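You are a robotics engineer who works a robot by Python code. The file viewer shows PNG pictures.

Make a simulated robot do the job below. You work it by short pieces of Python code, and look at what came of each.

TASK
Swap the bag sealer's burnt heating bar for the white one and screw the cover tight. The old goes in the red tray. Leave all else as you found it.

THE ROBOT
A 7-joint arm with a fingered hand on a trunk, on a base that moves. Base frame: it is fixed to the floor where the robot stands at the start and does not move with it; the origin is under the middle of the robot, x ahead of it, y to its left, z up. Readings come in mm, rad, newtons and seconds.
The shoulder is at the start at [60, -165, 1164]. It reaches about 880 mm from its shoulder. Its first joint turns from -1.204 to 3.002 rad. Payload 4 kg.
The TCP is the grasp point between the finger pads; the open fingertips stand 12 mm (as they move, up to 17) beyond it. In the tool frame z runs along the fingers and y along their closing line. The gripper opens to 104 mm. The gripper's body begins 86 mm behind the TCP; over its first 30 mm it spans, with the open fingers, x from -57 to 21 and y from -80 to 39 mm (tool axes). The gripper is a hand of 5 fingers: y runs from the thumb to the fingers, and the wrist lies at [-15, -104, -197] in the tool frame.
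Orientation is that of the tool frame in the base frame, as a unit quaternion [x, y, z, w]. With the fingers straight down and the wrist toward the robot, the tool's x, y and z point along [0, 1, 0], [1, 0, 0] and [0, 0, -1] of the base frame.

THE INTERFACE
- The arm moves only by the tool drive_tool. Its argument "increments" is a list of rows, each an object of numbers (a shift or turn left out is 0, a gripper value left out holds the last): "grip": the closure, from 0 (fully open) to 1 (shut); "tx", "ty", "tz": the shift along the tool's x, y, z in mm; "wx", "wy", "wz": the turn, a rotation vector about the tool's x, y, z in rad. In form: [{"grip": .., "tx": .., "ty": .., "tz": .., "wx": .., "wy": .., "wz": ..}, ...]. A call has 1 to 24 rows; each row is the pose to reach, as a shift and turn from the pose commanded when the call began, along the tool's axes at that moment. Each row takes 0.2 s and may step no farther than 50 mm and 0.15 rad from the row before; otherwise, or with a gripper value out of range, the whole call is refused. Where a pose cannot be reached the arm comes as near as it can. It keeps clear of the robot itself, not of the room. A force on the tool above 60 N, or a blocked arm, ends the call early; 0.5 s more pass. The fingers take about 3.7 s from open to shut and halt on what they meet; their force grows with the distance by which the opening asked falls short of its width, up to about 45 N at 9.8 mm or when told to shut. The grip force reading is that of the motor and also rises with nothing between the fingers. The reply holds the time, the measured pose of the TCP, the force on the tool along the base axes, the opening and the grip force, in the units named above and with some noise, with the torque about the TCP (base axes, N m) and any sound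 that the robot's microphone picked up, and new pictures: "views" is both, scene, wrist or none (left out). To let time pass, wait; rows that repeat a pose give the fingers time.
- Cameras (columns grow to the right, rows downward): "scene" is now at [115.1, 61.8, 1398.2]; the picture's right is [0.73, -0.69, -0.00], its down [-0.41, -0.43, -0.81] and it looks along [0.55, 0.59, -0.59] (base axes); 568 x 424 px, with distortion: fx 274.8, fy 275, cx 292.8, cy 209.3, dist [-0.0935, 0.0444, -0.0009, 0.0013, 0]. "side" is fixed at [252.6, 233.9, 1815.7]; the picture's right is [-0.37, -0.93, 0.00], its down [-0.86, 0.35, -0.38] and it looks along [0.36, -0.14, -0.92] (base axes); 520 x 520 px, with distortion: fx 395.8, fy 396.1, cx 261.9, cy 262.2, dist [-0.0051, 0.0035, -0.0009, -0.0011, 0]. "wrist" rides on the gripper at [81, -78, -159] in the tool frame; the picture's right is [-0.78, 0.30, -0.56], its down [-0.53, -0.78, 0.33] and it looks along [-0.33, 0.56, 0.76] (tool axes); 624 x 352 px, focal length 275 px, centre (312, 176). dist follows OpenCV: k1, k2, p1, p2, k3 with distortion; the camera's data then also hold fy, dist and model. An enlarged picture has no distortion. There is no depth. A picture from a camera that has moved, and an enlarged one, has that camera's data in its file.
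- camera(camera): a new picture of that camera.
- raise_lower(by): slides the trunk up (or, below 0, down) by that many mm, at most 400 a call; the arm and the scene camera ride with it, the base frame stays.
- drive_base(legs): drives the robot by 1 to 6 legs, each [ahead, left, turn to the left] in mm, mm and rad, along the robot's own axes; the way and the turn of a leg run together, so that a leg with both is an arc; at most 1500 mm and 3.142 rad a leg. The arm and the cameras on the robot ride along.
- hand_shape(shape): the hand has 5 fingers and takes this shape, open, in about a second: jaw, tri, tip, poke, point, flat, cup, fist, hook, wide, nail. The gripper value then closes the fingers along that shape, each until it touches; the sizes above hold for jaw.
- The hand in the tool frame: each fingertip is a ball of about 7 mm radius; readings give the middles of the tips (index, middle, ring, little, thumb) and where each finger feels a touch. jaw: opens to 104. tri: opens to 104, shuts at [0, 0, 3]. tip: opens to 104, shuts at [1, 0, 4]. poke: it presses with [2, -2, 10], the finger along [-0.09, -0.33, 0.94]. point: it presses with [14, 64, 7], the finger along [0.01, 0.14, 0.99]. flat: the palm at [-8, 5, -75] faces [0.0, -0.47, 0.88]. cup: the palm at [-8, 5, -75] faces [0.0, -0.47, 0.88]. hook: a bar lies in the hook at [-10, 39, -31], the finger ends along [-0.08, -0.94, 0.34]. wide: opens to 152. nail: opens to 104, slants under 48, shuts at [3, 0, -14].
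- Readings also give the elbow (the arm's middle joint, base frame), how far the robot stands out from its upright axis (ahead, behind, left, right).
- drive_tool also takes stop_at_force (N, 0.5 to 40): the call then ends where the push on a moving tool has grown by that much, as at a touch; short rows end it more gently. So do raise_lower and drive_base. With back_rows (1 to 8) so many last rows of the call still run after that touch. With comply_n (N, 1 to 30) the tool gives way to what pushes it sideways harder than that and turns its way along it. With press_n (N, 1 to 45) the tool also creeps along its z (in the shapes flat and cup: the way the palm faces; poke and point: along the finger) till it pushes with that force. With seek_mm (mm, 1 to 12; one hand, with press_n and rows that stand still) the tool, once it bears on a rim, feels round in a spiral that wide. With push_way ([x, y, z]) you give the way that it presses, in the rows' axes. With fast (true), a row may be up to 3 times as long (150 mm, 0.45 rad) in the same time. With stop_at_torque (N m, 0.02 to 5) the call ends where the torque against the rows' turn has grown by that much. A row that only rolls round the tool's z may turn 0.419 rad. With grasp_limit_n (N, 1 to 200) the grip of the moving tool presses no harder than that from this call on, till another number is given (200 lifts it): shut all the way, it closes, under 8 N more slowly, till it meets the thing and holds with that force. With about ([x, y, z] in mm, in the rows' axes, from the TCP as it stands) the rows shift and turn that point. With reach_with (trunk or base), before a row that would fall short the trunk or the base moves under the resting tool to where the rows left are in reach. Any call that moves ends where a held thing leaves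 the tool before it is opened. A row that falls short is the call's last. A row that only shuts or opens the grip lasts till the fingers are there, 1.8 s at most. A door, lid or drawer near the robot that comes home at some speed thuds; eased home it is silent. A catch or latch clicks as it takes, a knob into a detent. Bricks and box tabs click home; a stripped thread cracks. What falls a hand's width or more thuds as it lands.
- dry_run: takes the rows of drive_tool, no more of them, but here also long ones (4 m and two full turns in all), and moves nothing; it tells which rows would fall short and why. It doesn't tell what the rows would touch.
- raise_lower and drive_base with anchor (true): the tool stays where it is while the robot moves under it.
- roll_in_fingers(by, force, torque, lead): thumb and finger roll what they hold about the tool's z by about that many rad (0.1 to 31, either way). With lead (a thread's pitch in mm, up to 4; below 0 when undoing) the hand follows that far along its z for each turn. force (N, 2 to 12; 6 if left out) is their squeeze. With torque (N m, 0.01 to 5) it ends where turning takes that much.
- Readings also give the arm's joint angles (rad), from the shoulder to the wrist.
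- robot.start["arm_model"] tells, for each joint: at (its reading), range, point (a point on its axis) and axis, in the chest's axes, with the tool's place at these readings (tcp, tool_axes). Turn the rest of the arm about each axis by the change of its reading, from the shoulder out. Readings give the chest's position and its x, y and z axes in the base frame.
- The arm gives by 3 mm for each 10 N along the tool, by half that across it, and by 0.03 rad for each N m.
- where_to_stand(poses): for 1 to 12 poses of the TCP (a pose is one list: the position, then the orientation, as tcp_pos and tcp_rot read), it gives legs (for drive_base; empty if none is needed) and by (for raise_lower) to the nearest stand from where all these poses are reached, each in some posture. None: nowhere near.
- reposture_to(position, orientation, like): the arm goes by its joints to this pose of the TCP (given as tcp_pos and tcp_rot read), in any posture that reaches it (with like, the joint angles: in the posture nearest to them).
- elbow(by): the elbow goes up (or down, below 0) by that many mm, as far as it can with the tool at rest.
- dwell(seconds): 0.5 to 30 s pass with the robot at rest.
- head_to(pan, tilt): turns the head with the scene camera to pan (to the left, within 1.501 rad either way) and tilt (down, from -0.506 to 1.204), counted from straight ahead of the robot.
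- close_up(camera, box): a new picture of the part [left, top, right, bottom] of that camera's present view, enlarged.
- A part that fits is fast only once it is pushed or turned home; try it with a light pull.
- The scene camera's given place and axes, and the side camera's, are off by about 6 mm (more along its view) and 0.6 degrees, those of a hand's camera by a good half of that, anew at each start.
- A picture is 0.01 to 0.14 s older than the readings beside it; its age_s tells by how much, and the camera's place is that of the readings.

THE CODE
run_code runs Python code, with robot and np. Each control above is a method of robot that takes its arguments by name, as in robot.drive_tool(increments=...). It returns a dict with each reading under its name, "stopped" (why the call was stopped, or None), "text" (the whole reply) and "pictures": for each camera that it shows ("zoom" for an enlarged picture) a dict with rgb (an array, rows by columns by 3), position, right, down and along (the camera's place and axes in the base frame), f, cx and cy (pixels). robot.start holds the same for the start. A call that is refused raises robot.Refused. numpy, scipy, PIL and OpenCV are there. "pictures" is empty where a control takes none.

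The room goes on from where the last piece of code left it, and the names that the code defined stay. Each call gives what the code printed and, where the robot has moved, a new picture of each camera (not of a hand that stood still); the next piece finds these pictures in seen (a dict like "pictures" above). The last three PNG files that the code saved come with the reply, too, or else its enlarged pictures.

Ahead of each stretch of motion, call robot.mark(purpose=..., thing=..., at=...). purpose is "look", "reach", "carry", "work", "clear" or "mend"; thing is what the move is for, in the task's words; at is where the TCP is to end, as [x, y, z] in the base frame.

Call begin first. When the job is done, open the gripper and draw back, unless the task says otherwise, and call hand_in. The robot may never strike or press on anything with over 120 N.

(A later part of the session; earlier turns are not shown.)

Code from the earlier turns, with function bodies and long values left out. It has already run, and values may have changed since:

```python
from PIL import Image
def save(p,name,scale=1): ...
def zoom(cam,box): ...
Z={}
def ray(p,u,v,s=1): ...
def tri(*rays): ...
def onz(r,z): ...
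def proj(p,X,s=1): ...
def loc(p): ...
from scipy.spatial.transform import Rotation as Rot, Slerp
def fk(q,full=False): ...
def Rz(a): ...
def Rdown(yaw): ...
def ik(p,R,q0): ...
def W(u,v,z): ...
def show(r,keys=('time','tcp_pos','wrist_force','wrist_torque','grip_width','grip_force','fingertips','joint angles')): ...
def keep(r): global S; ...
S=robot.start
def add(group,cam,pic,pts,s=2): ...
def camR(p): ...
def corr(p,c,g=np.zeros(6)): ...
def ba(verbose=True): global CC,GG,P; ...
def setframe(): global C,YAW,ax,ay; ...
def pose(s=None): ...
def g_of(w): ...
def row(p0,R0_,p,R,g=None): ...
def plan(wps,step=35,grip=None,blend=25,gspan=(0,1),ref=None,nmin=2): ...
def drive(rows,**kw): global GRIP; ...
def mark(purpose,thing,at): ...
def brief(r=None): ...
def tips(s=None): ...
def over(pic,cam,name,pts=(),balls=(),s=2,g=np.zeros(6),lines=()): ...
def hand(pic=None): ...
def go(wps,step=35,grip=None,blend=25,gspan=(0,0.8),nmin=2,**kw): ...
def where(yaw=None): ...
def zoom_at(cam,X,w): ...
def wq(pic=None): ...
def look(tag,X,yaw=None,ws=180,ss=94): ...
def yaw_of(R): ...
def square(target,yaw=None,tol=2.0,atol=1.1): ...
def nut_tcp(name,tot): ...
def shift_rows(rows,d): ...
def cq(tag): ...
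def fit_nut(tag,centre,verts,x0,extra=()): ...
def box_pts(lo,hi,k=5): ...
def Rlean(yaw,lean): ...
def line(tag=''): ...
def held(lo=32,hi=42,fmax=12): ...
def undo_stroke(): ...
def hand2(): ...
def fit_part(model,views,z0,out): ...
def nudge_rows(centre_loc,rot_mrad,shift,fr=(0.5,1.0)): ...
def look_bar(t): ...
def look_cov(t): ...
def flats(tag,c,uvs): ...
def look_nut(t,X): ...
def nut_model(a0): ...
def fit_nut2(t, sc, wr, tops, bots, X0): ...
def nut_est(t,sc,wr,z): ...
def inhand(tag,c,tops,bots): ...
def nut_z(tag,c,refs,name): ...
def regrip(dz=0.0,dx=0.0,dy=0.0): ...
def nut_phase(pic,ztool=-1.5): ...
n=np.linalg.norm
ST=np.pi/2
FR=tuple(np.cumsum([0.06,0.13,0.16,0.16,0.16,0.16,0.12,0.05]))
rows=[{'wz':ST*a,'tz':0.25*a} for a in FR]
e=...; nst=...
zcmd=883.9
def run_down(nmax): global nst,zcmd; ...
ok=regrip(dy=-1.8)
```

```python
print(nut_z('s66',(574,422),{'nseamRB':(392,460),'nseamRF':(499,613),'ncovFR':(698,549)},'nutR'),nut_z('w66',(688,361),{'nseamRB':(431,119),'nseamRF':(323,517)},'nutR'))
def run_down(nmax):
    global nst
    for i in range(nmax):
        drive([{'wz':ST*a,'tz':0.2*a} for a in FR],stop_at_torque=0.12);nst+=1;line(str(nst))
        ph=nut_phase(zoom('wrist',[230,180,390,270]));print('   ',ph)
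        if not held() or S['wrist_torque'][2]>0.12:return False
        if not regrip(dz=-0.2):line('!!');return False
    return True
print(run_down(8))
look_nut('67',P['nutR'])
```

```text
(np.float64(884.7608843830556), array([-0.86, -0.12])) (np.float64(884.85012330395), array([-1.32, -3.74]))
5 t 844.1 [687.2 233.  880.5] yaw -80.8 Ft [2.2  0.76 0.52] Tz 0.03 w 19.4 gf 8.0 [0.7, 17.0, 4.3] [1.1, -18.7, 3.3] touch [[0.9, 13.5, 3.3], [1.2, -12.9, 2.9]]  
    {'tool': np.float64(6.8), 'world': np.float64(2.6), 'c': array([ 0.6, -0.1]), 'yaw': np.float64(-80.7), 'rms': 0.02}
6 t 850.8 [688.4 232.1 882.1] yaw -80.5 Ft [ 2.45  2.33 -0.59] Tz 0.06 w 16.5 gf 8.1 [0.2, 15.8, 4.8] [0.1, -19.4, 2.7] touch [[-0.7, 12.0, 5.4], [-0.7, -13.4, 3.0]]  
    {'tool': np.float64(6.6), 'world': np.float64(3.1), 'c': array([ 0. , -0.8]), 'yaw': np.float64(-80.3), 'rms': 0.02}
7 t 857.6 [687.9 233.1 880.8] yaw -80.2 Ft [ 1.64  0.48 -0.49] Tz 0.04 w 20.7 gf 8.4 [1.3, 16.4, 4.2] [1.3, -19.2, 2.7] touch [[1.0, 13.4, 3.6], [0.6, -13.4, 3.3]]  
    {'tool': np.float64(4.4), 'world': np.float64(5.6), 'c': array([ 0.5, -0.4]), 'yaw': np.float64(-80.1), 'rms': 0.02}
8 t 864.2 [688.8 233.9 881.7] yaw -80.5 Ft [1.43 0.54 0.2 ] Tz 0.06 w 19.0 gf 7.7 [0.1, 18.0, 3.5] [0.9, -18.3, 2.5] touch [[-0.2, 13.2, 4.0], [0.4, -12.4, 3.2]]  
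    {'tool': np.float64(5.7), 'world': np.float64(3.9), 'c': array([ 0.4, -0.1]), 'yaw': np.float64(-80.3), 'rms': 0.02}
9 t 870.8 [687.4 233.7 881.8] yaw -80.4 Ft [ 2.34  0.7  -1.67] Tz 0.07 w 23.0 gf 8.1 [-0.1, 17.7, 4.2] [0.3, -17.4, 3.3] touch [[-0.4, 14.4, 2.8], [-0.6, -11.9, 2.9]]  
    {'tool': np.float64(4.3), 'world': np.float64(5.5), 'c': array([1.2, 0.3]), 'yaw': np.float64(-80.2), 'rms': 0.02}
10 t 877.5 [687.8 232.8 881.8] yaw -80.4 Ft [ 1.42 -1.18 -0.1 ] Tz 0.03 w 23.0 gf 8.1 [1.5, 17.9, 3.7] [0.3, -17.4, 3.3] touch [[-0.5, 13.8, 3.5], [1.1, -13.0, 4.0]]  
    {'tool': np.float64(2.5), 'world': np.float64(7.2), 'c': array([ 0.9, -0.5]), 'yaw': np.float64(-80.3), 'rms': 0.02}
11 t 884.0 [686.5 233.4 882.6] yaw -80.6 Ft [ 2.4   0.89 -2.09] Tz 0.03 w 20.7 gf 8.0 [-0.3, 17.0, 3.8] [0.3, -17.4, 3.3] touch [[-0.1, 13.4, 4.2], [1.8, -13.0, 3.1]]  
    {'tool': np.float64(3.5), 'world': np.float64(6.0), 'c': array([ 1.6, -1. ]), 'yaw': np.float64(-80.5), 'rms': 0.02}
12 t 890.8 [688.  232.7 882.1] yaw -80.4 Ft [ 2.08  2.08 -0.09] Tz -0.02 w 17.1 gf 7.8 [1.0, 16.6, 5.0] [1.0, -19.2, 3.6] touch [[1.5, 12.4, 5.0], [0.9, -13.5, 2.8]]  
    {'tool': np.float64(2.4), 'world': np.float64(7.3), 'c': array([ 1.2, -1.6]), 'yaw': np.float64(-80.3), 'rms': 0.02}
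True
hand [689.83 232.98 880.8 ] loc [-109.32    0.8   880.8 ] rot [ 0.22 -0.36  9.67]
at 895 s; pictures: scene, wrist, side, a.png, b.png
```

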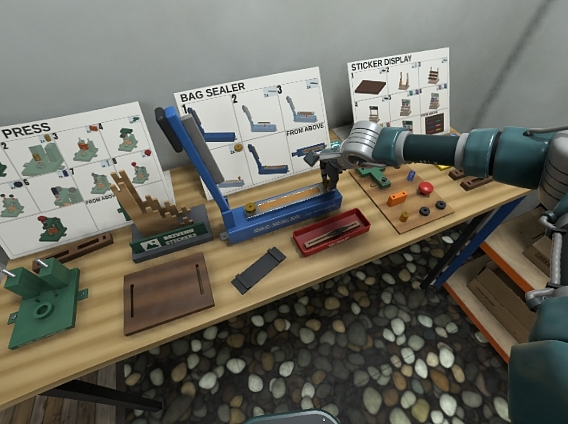

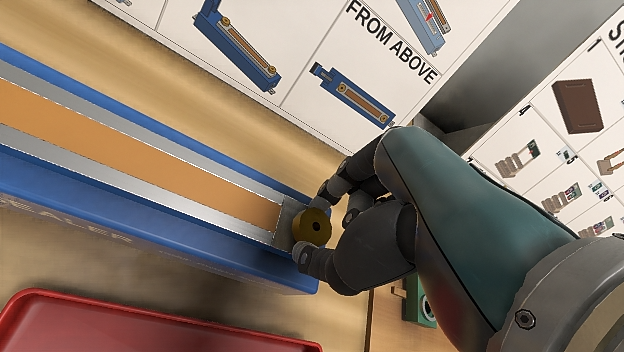

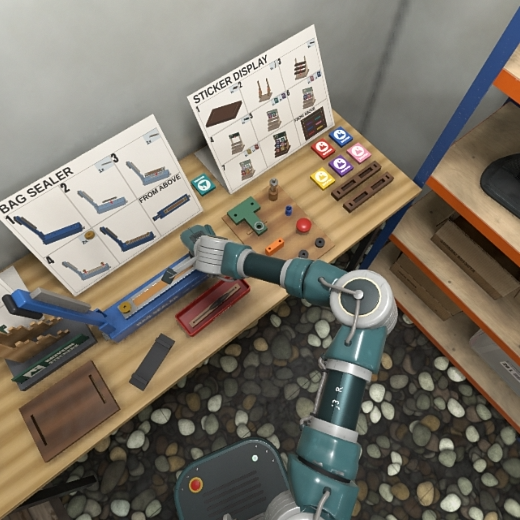

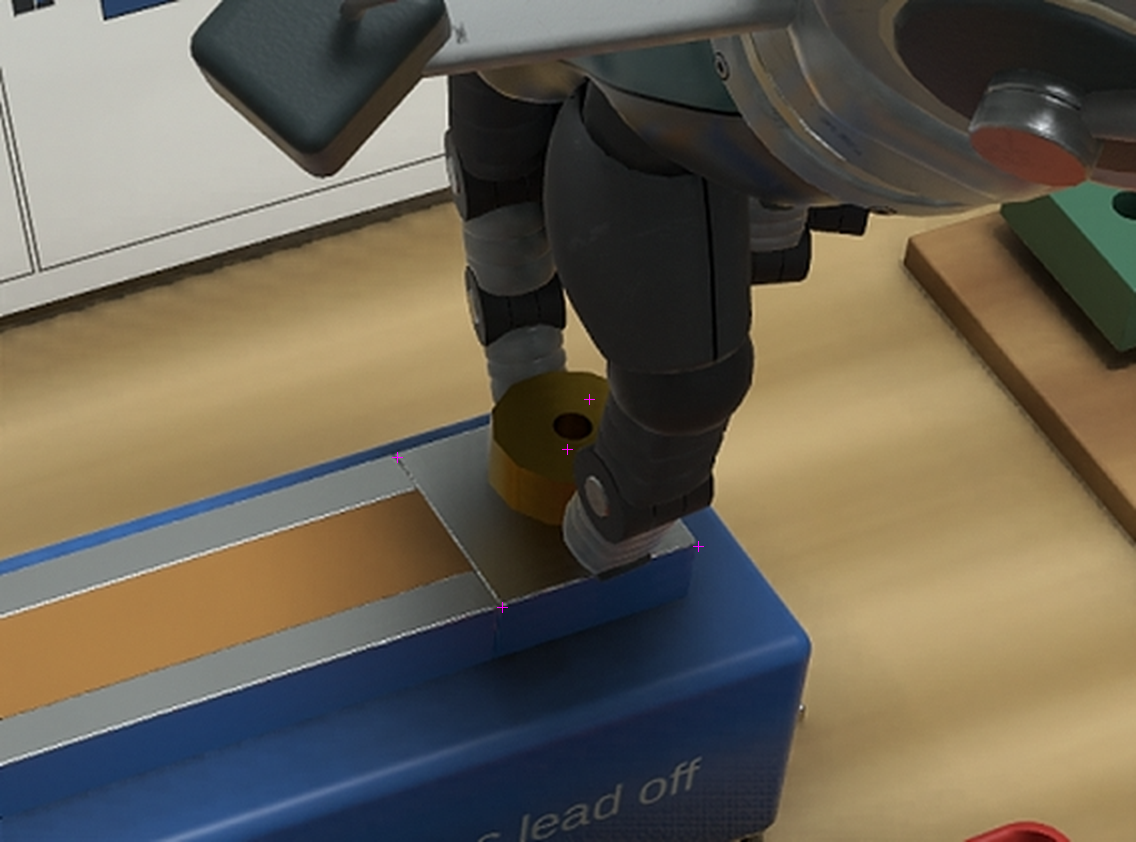

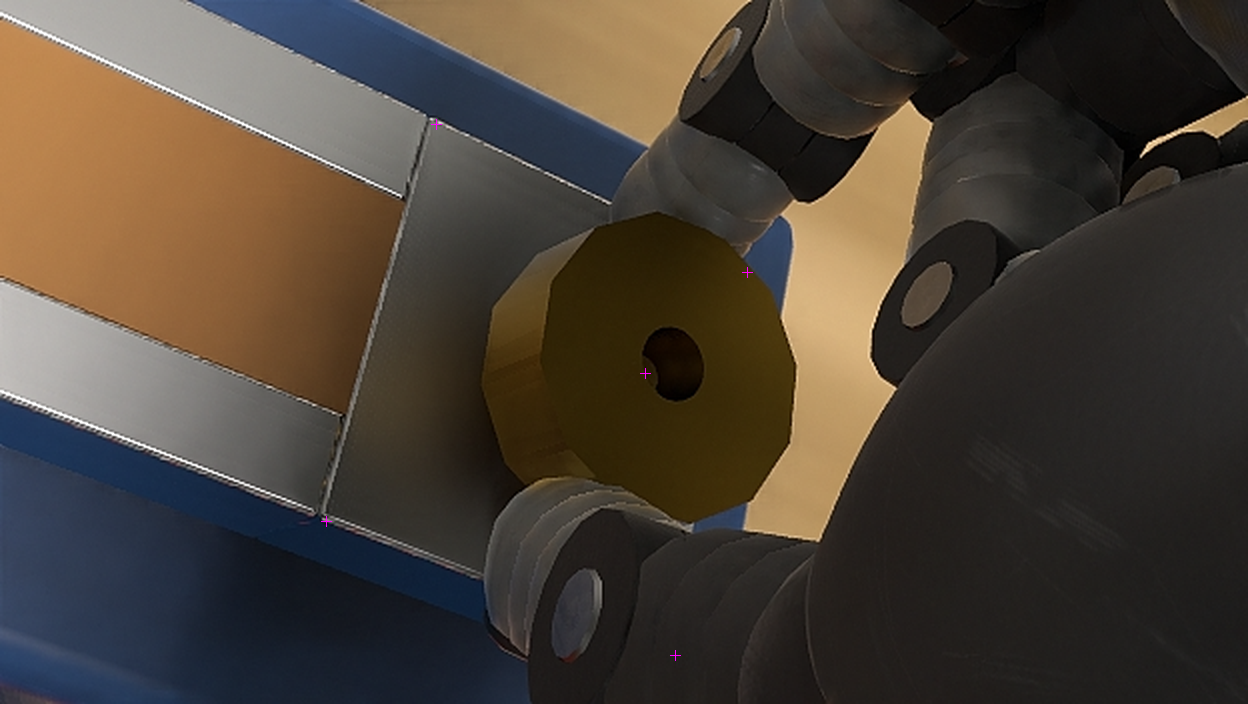

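```python
print(nut_z('s67',(573,426),{'nseamRB':(394,455),'nseamRF':(499,604),'ncovFR':(695,543)},'nutR'),nut_z('w67',(673,364),{'nseamRB':(429,117),'nseamRF':(322,515)},'nutR'))
print(run_down(6))
look_nut('68',P['nutR'])
```

```text
(np.float64(882.9022569210885), array([-2.21, -0.31])) (np.float64(882.4498765720366), array([-1.48, -4.12]))
13 t 897.4 [687.  233.5 881.6] yaw -80.5 Ft [ 2.45  1.73 -0.18] Tz 0.02 w 21.0 gf 8.2 [0.8, 18.0, 4.0] [0.1, -17.8, 3.8] touch [[-0.8, 12.3, 4.5], [1.5, -13.4, 2.7]]  
    {'tool': np.float64(0.2), 'world': np.float64(9.5), 'c': array([ 1.6, -1. ]), 'yaw': np.float64(-80.3), 'rms': 0.02}
14 t 904.2 [688.1 233.2 882.3] yaw -80.2 Ft [ 0.87  0.86 -1.09] Tz 0.06 w 23.4 gf 7.5 [-0.1, 18.4, 4.5] [-0.5, -17.4, 2.1] touch [[-2.0, 13.5, 4.9], [1.4, -13.2, 1.9]]  
    {'tool': np.float64(0.8), 'world': np.float64(9.0), 'c': array([ 0.8, -0.7]), 'yaw': np.float64(-80.2), 'rms': 0.03}
15 t 911.1 [686.8 234.8 881.4] yaw -80.4 Ft [ 2.96 -0.71 -0.37] Tz 0.01 w 23.5 gf 8.0 [0.1, 19.5, 3.0] [0.0, -17.8, 3.2] touch [[-1.5, 14.7, 3.2], [1.6, -11.4, 2.8]]  
    {'tool': np.float64(1.0), 'world': np.float64(8.7), 'c': array([1.7, 0.2]), 'yaw': np.float64(-80.3), 'rms': 0.02}
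16 t 917.6 [688.2 232.7 880.5] yaw -80.5 Ft [ 0.59  1.31 -0.3 ] Tz 0.01 w 19.5 gf 7.8 [-0.4, 17.9, 4.3] [-0.5, -19.0, 3.1] touch [[0.4, 12.4, 4.4], [0.3, -13.0, 3.5]]  
    {'tool': np.float64(29.8), 'world': np.float64(9.7), 'c': array([ 1.1, -1.1]), 'yaw': np.float64(-80.4), 'rms': 0.03}
17 t 924.5 [687.5 232.8 882. ] yaw -75.9 Ft [ 4.27 -0.16 -0.25] Tz 0.17 w 23.8 gf 7.8 [0.4, 17.1, 4.2] [-1.6, -17.5, 2.9] touch [[-1.0, 13.7, 3.8], [0.1, -12.6, 3.2]] stopped in row 8: the torque grew by the amount asked; the commanded pose is now the measured one 
    {'tool': np.float64(17.8), 'world': np.float64(26.3), 'c': array([ 1. , -0.9]), 'yaw': np.float64(-75.8), 'rms': 0.02}
False
hand [687.68 232.02 881.69] loc [-109.63   -1.53  881.69] rot [  0.42  -0.98 -75.84]
at 924 s; pictures: scene, wrist, side, a.png, b.png
```

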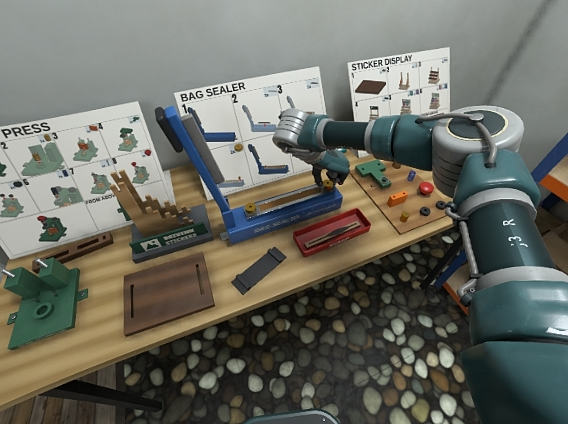

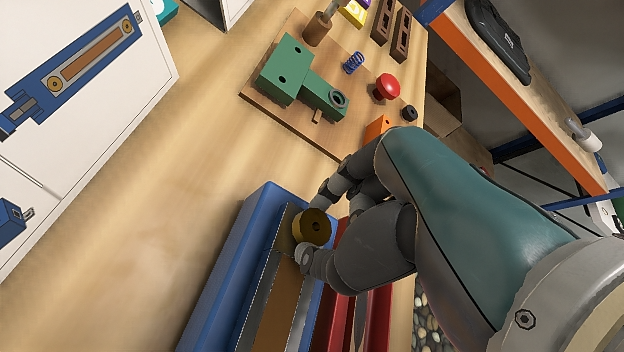

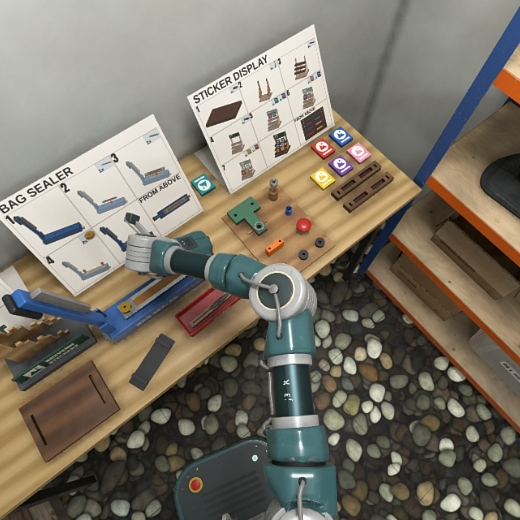

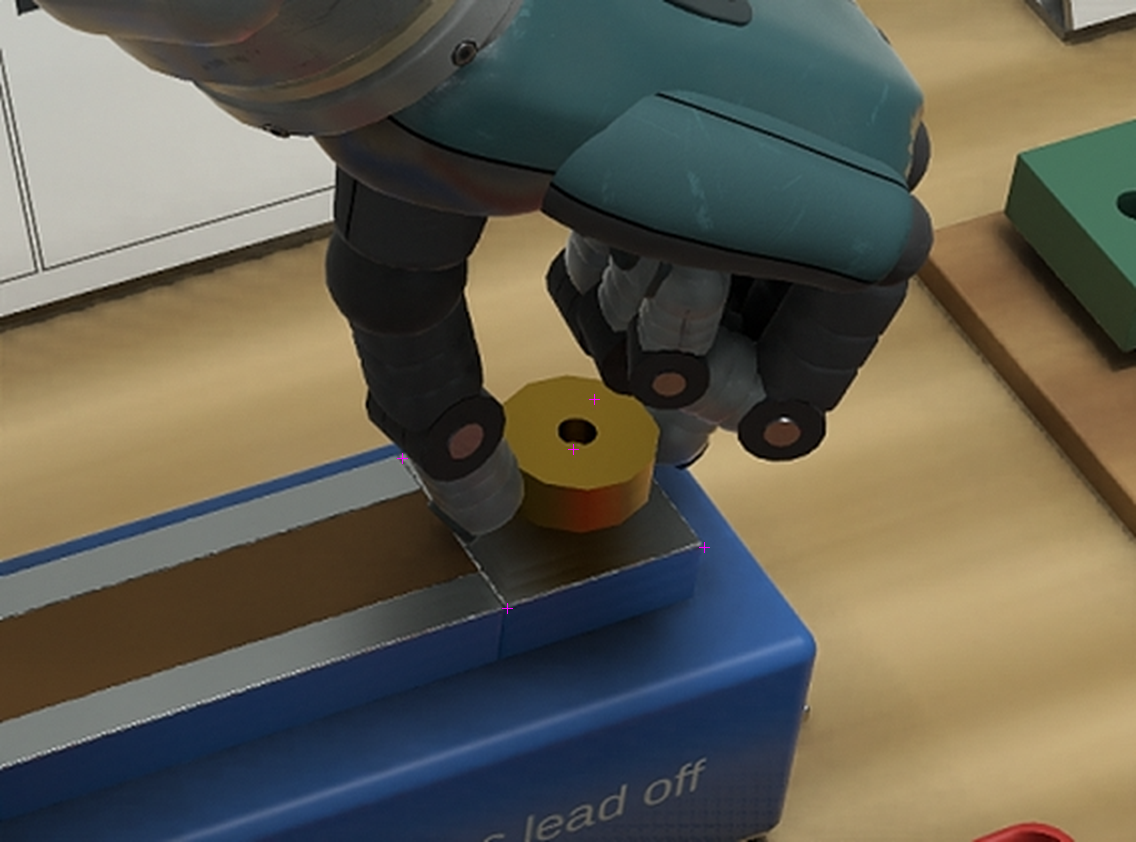

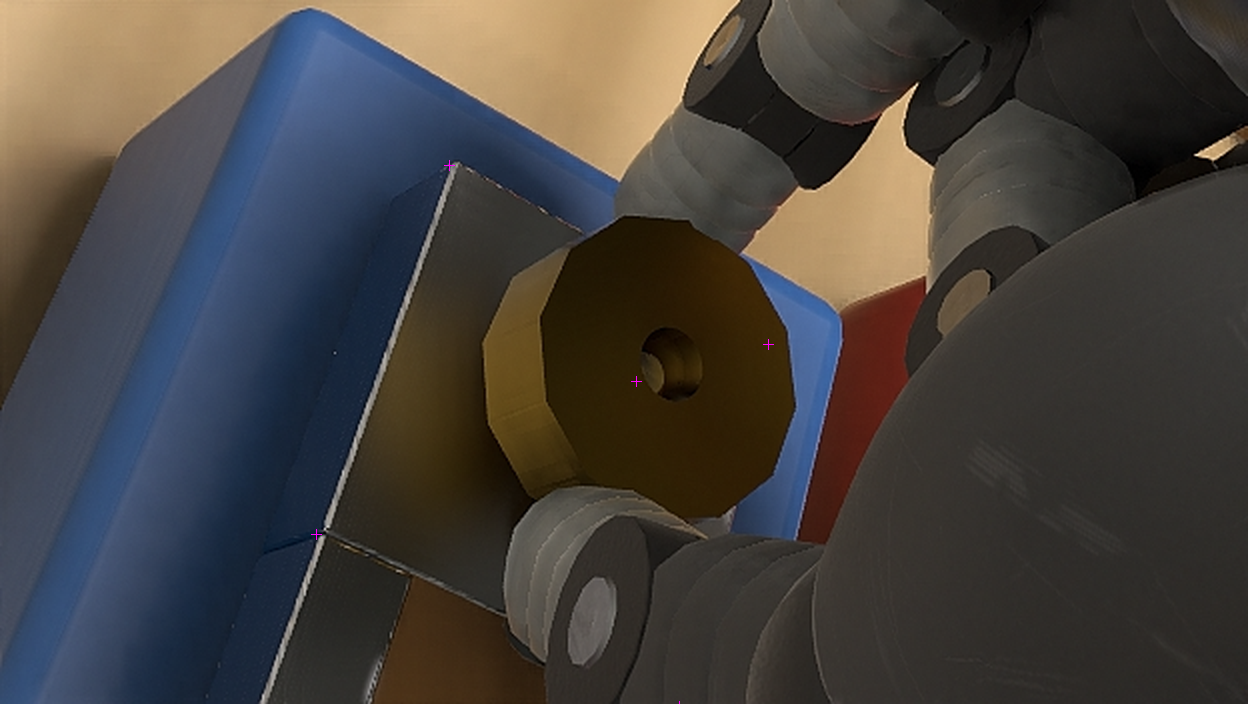

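```python
print(nut_z('s68',(577,431),{'nseamRB':(399,457),'nseamRF':(503,605),'ncovFR':(701,544)},'nutR'))
p,R=hand2();Rt=Rdown(-42)
pt=p+R@np.array([0.0,-0.3,0.2])
rv=Rot.from_matrix(R.T@Rt).as_rotvec();t=R.T@(pt-p);print(rv,t)
mk=lambda a:dict(zip(['tx','ty','tz','wx','wy','wz'],[float(x) for x in np.r_[t,rv]*a]))
rows=[{'grip':g_of(36)}]+[mk(a) for a in (0.15,0.39,0.63,0.87,1.0)]+[dict(mk(1.0),grip=1.0)]
drive(rows,grasp_limit_n=13);line('rg');print(nut_phase(zoom('wrist',[230,180,390,270])))
if held():
    drive([{'wz':0.06*i} for i in range(1,10)],stop_at_torque=0.22);line('snug');print(nut_phase(zoom('wrist',[230,180,390,270])))
look_nut('69',P['nutR'])
```

```text
(np.float64(882.0044909664556), array([-1.55, -0.22]))
[ 0.01 -0.01 -0.59] [ 0.  -0.3  0.2]
rg t 928.8 [688.3 232.3 881.1] yaw -42.2 Ft [-1.59  2.12 -0.19] Tz -0.08 w 21.6 gf 13.0 [0.4, 17.1, 4.2] [1.8, -19.3, 2.6] touch [[1.9, 13.4, 3.9], [-1.3, -14.3, 4.2]]  
{'tool': np.float64(21.6), 'world': np.float64(26.4), 'c': array([ 2.2, -1.4]), 'yaw': np.float64(-42.0), 'rms': 0.04}
snug t 932.0 [689.  234.1 880.6] yaw -72.6 Ft [ 0.26  3.54 -0.1 ] Tz 0.21 w 22.9 gf 13.1 [-0.4, 17.1, 3.7] [1.0, -18.2, 2.5] touch [[0.3, 13.0, 3.7], [2.4, -13.0, 2.4]]  
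{'tool': np.float64(28.4), 'world': np.float64(18.9), 'c': array([ 0.2, -1. ]), 'yaw': np.float64(-72.6), 'rms': 0.03}
hand [689.02 231.81 880.59] loc [-110.21   -0.31  880.59] rot [  0.05  -0.12 -72.63]
at 932 s; pictures: scene, wrist, side, a.png, b.png
```

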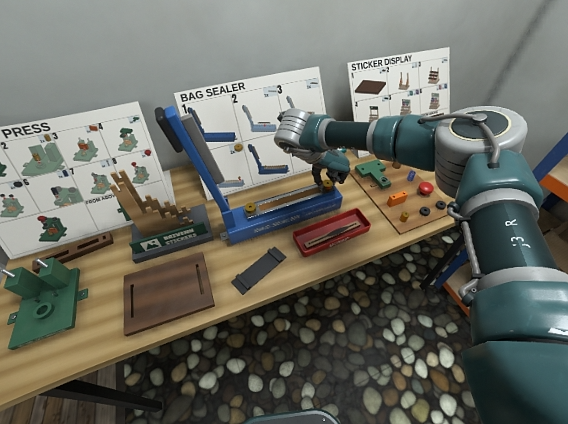

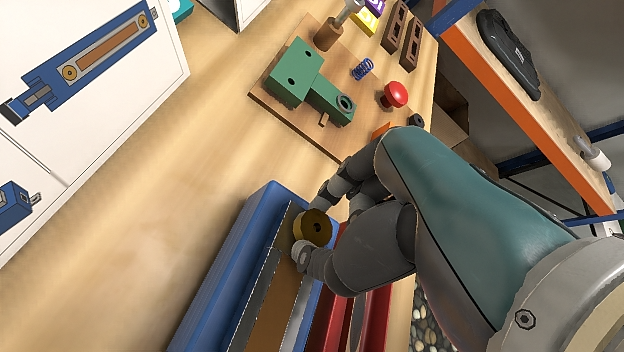

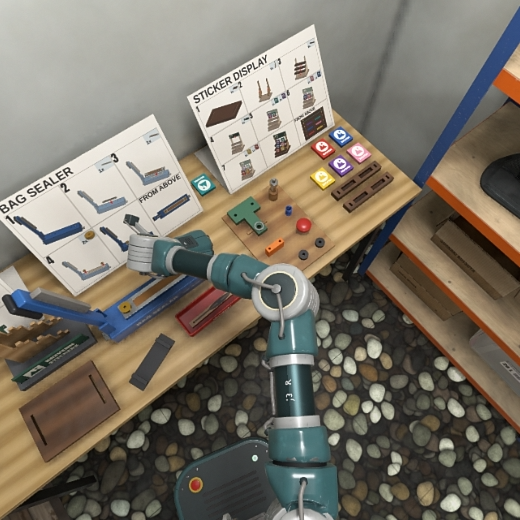

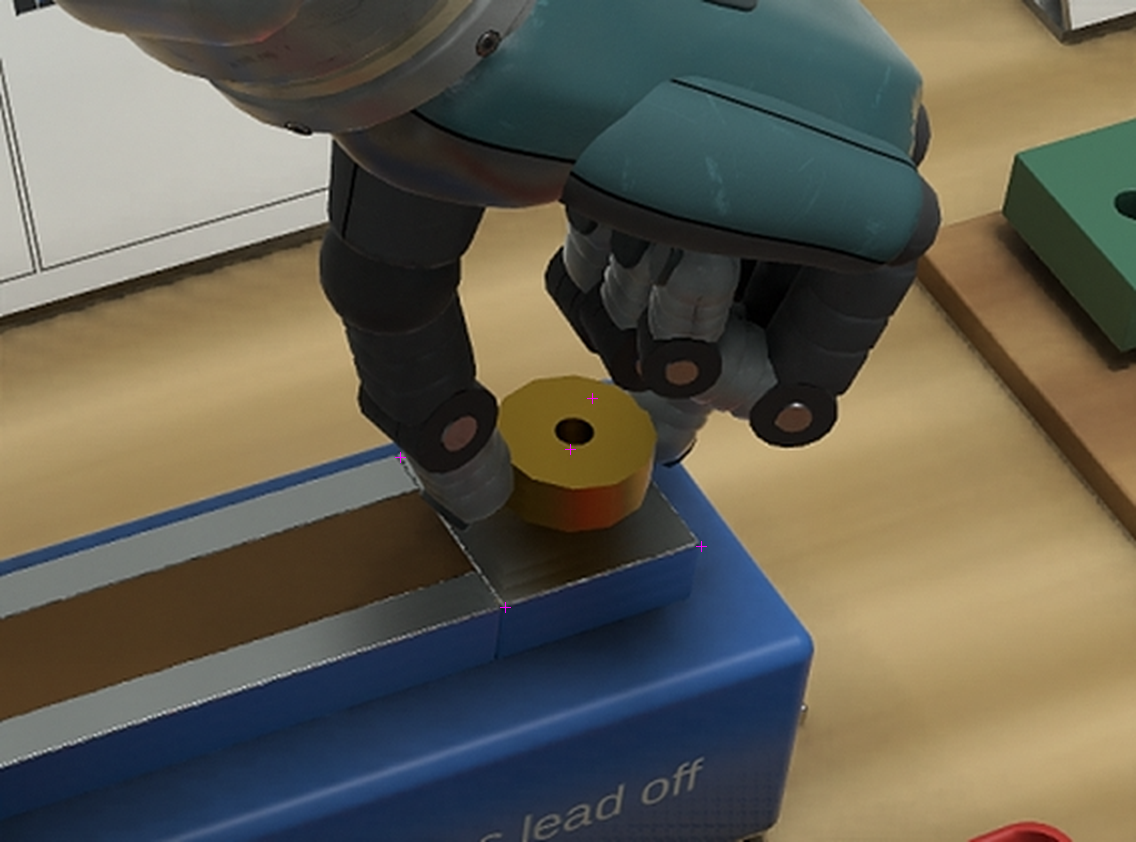

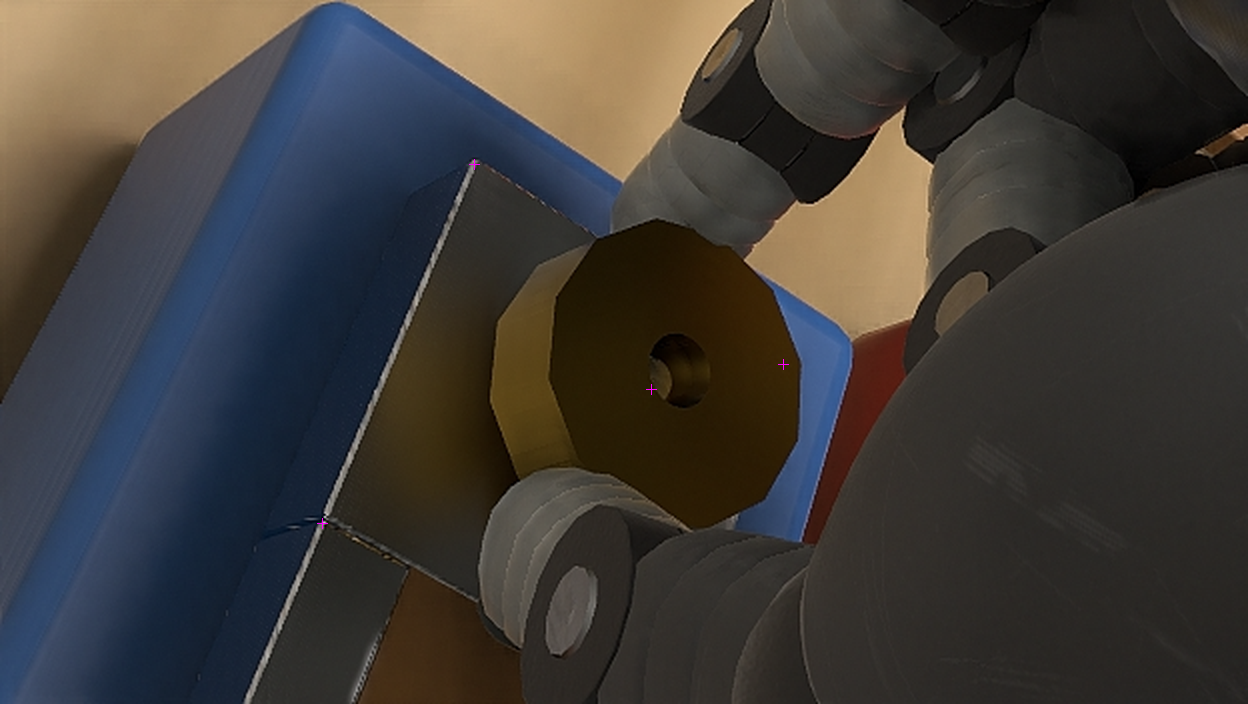

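```python
drive([{'wz':0.05*i} for i in range(1,5)],stop_at_torque=0.12);line('snug2');print(nut_phase(zoom('wrist',[230,180,390,270])))
print([l for l in S['text'].split('\n') if 'sound' in l or 'crack' in l])
```

```text
snug2 t 933.2 [691.  232.5 880.2] yaw -84.2 Ft [5.93 2.92 0.69] Tz 0.05 w 21.5 gf 12.9 [-0.4, 17.1, 3.7] [6.7, -14.9, 2.2] touch [[-0.9, 11.9, 4.2], [6.3, -11.2, 1.5]]  
{'tool': np.float64(10.5), 'world': np.float64(25.5), 'c': array([-5.8,  0.3]), 'yaw': np.float64(-84.0), 'rms': 0.37}
[]
at 933 s; pictures: scene, wrist, side, 790_zoom.png
```

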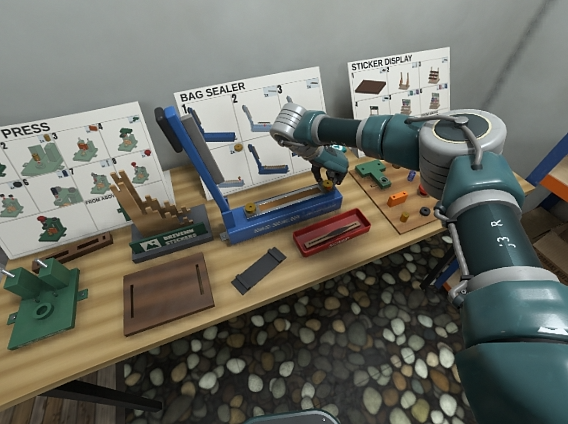

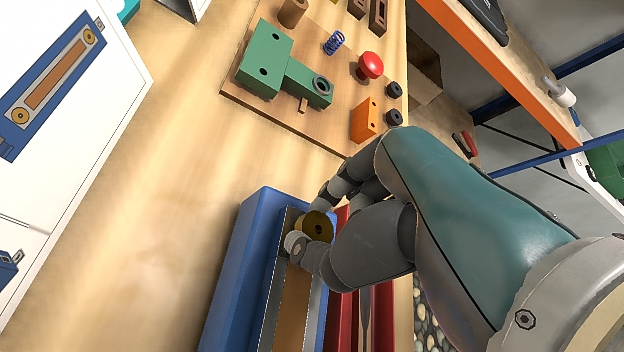

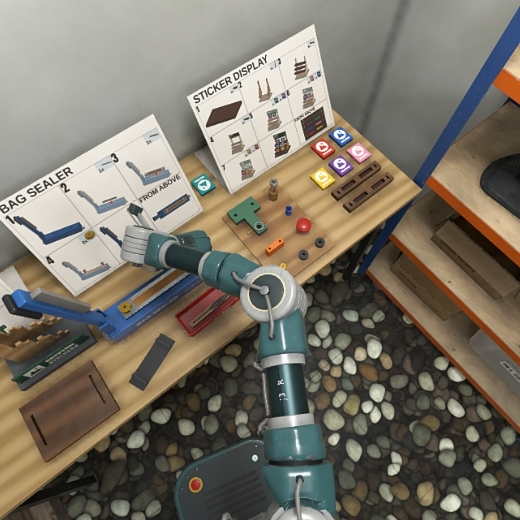

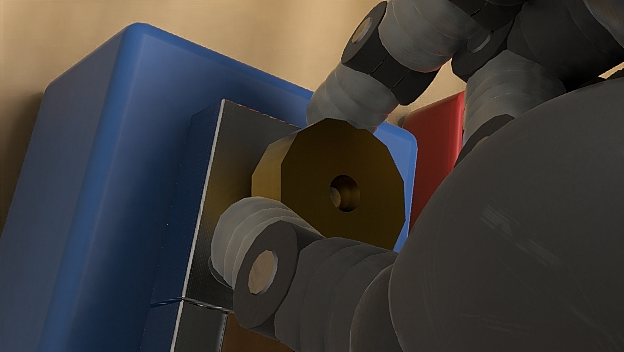

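```python
pend=W(-130,-110,1010)
mark('clear','right nut',pend)
drive([{'grip':g_of(46)}],grasp_limit_n=200);line('open')
look_nut('70',P['nutR']);print(nut_phase(Z['w70']))
p,R=hand2()
rows=plan([(np.r_[p[:2],930],None),(pend,Rdown(-30))],step=28,grip=0.0,gspan=(0.25,0.9),blend=20,ref=hand2());print(len(rows),robot.dry_run(increments=rows)['text'])
```

```text
open t 935.4 [690.5 233.  880.9] yaw -84.2 Ft [1.54 0.76 0.37] Tz -0.03 w 46.6 gf 0.1 [0.2, 29.6, 4.0] [-0.5, -30.8, 3.3] touch None  
hand [689.72 231.65 880.92] loc [-110.56    0.32  880.92] rot [  0.17   0.19 -84.13]
{'tool': np.float64(22.1), 'world': np.float64(13.8), 'c': array([-0.5, -1.5]), 'yaw': np.float64(-84.1), 'rms': 0.02}
14 every row is in reach
fingertips at the last pose, as now bent (base frame): [[614.0, 169.0, 1007.0], [581.0, 179.0, 1059.0], [569.0, 167.0, 1067.0], [563.0, 158.0, 1074.0], [561.0, 200.0, 1008.0]]
at 935 s; pictures: scene, wrist, side, a.png, b.png
```

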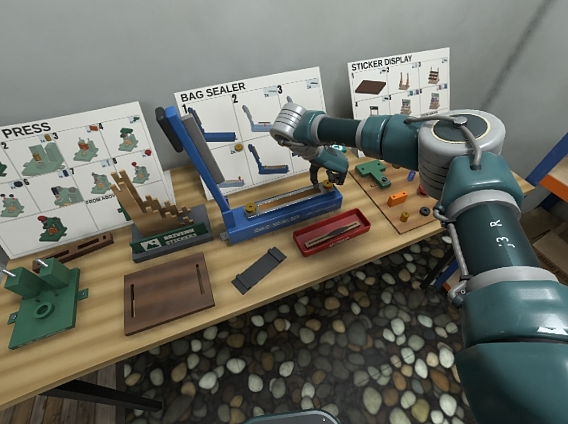

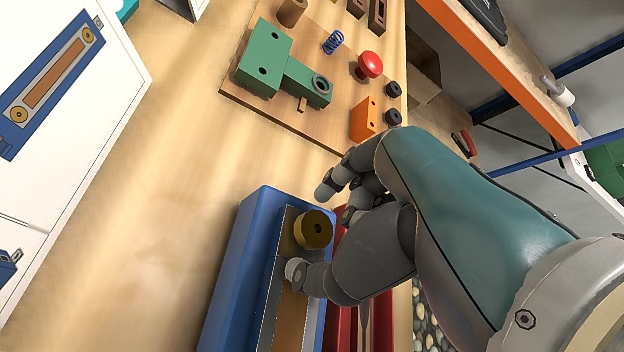

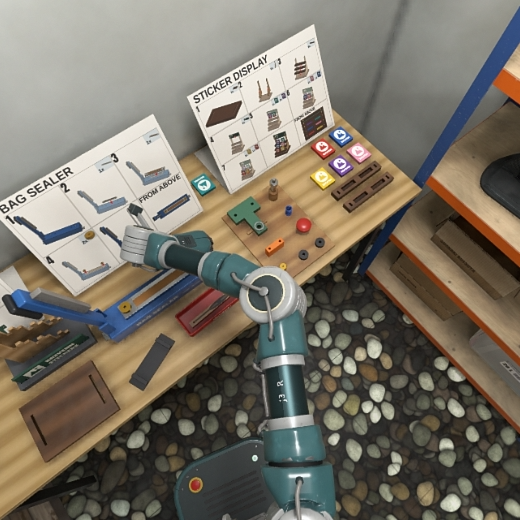

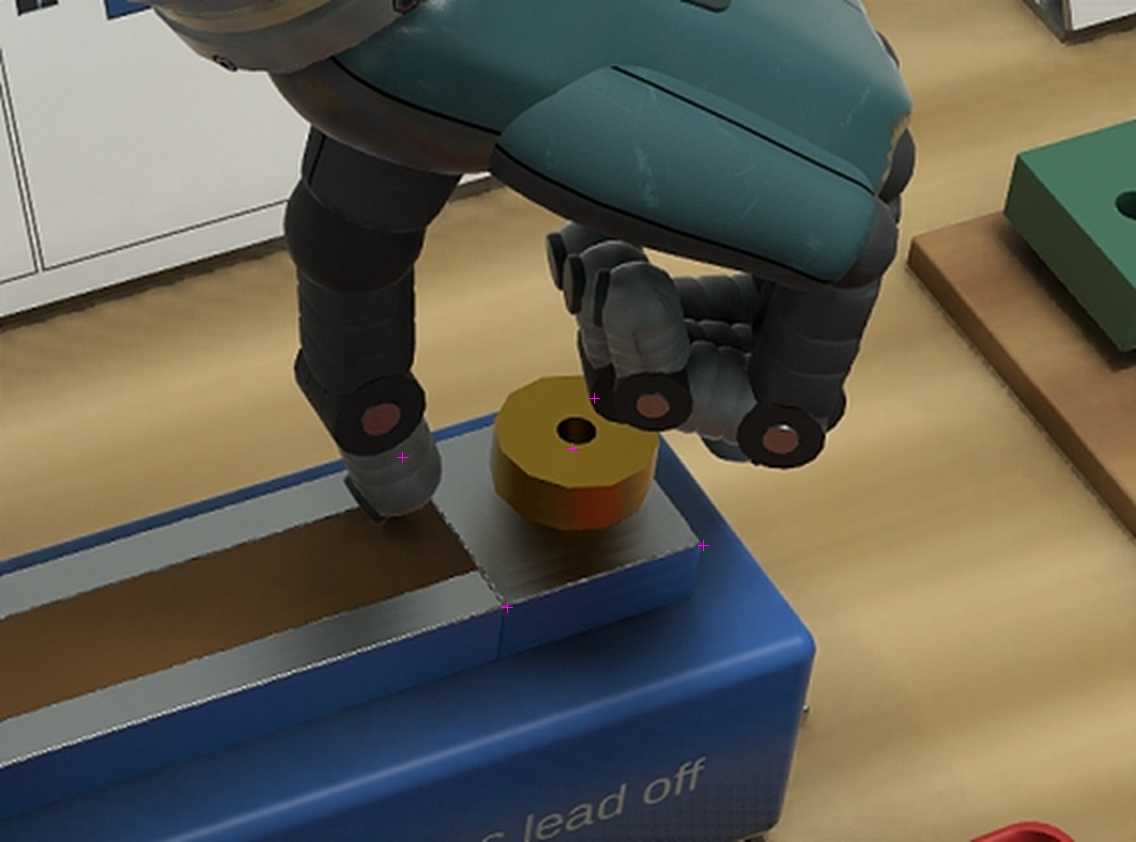

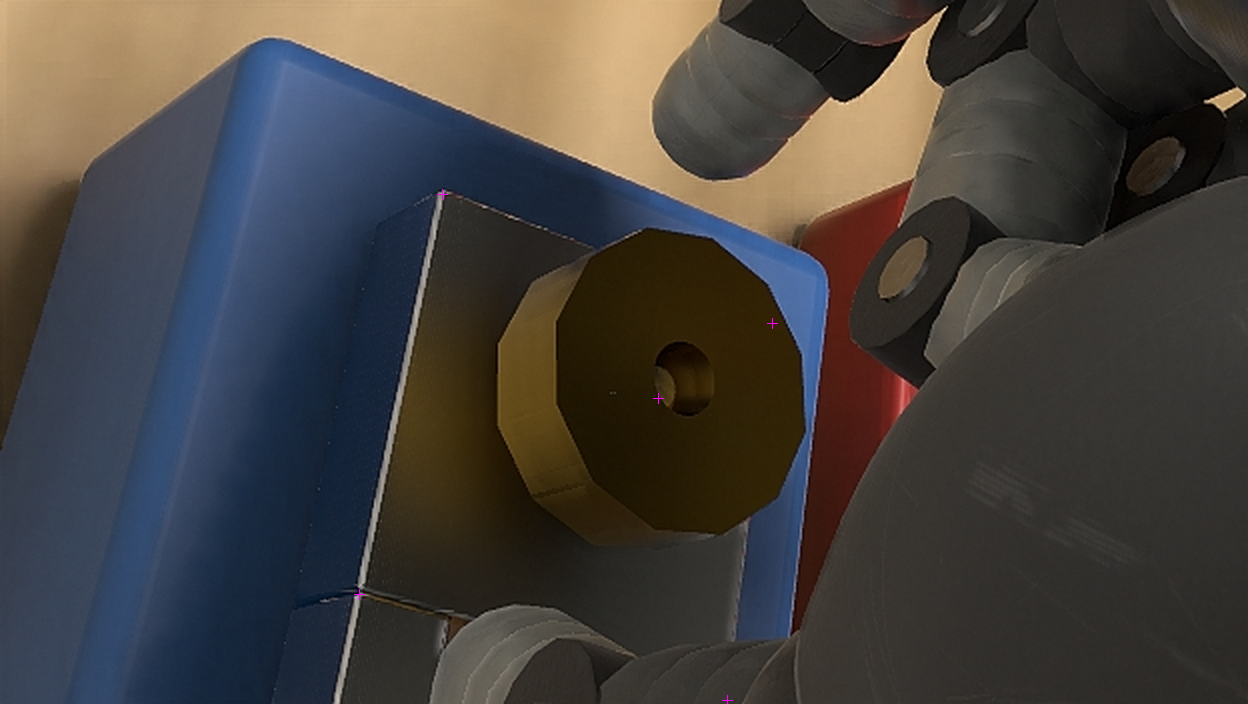

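```python
def crop(tag,X,r=7,out=400):
    q=cq(tag);u,v=proj(q,X,1);s=q['f']/((X-q['position'])@q['along'])*r
    im=Image.fromarray(Z[tag]['rgb'].astype(np.uint8)).transform((out,out),Image.EXTENT,(u-s,v-s,u+s,v+s),Image.BICUBIC)
    a=np.asarray(im).astype(float);a=255*(a/max(a.max(),1))**0.6
    d=X-q['position'];print(tag,'px/mm %.1f'%(s/r),'view angle %.1f'%np.degrees(np.arctan2(n(d[:2]),-d[2])))
    return a.astype(np.uint8)
Z['w71']=zoom_at('wrist',P['nutR'],104)
ims=[crop(t,P['nutR']) for t in ['w1_R','w2_R','w3','w4','w70','w71']]
Image.fromarray(np.vstack([np.hstack(ims[:3]),np.hstack(ims[3:])])).save('a.png')
```

```text
w1_R px/mm 2.7 view angle 43.2
w2_R px/mm 3.2 view angle 30.2
w3 px/mm 5.0 view angle 36.2
w4 px/mm 5.0 view angle 36.4
w70 px/mm 5.6 view angle 36.7
w71 px/mm 8.6 view angle 36.7
at 935 s; pictures: a.png
```

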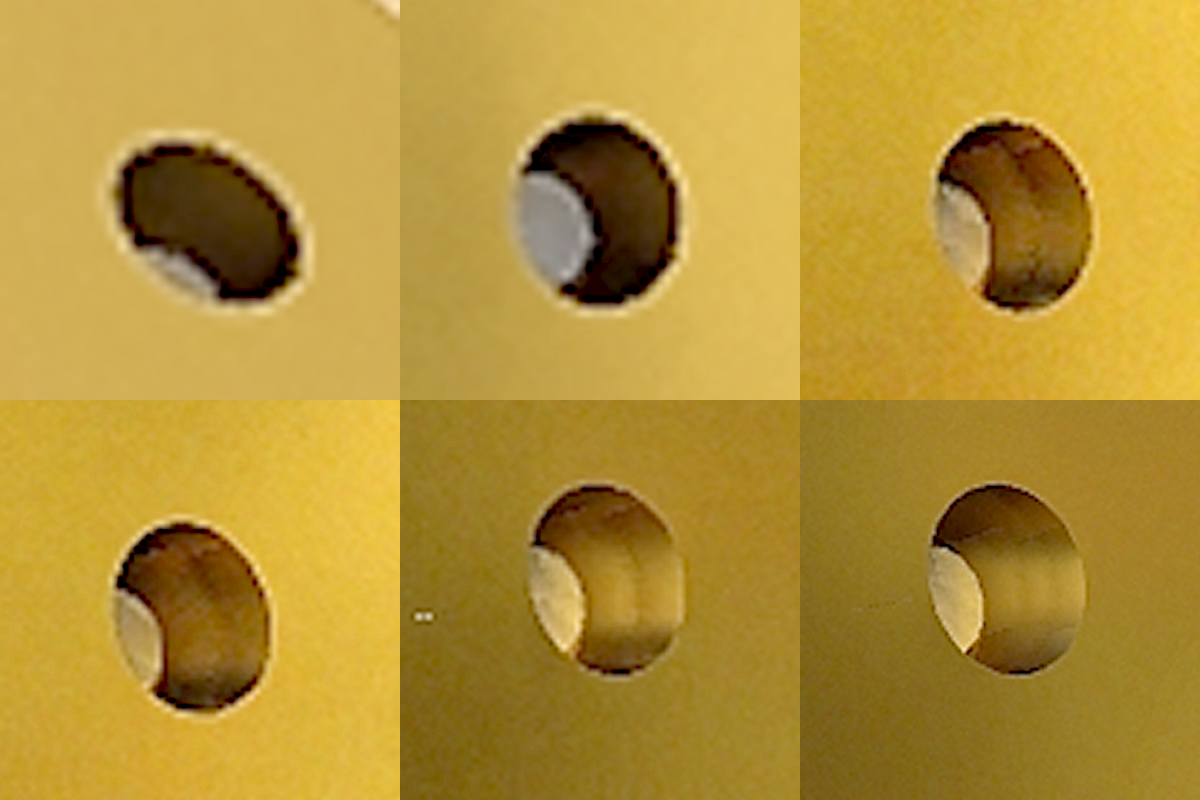

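```python
p,R=hand2()
mark('clear','bag sealer',pend)
drive(plan([(np.r_[p[:2],930],None),(pend,Rdown(-20))],step=28,grip=0.0,gspan=(0.2,0.7),blend=20,ref=hand2()));brief()
Z['sF']=zoom('scene',[150,90,390,300]);save(Z['sF'],'a.png',2)
now=robot.camera(camera='side')['pictures']['side']['rgb'];st=robot.start['pictures']['side']['rgb']
Image.fromarray(np.hstack([st,now]).astype(np.uint8)).resize((2080,1040),Image.LANCZOS).save('b.png')
Z['sF2']=zoom_at('scene',W(0,0,870),130);save(Z['sF2'],'c.png',2)
```

```text
time: 939.1
tcp_pos: [588.2, 183.1, 1011.7]
tcp_rot: [0.821, 0.571, -0.002, 0.001]
wrist_force: [0.1, -0.1, 0.6]
wrist_torque: [-0.02, -0.01, 0.02]
grip_width: 92.5
grip_force: 0.1
fingertips: [[0.3, 57.7, 2.3], [-7.9, -3.1, -47.3], [-25.3, -7.6, -55.5], [-36.7, -8.1, -61.4], [-0.5, -59.9, 1.8]]
joint angles: [1.943, 1.018, -1.901, 2.012, -2.044, 1.347, -1.731]
joints allow a turn about the tool's z of: [5.236, -0.873]
chest position: [40.9, 400.0, 1172.4]
  local [-128.31 -110.8  1011.7 ] rot err [ -0.26   0.05 -36.85] F tool [-0.06  0.13 -0.6 ]
at 943 s; pictures: scene, wrist, side, a.png, c.png
```

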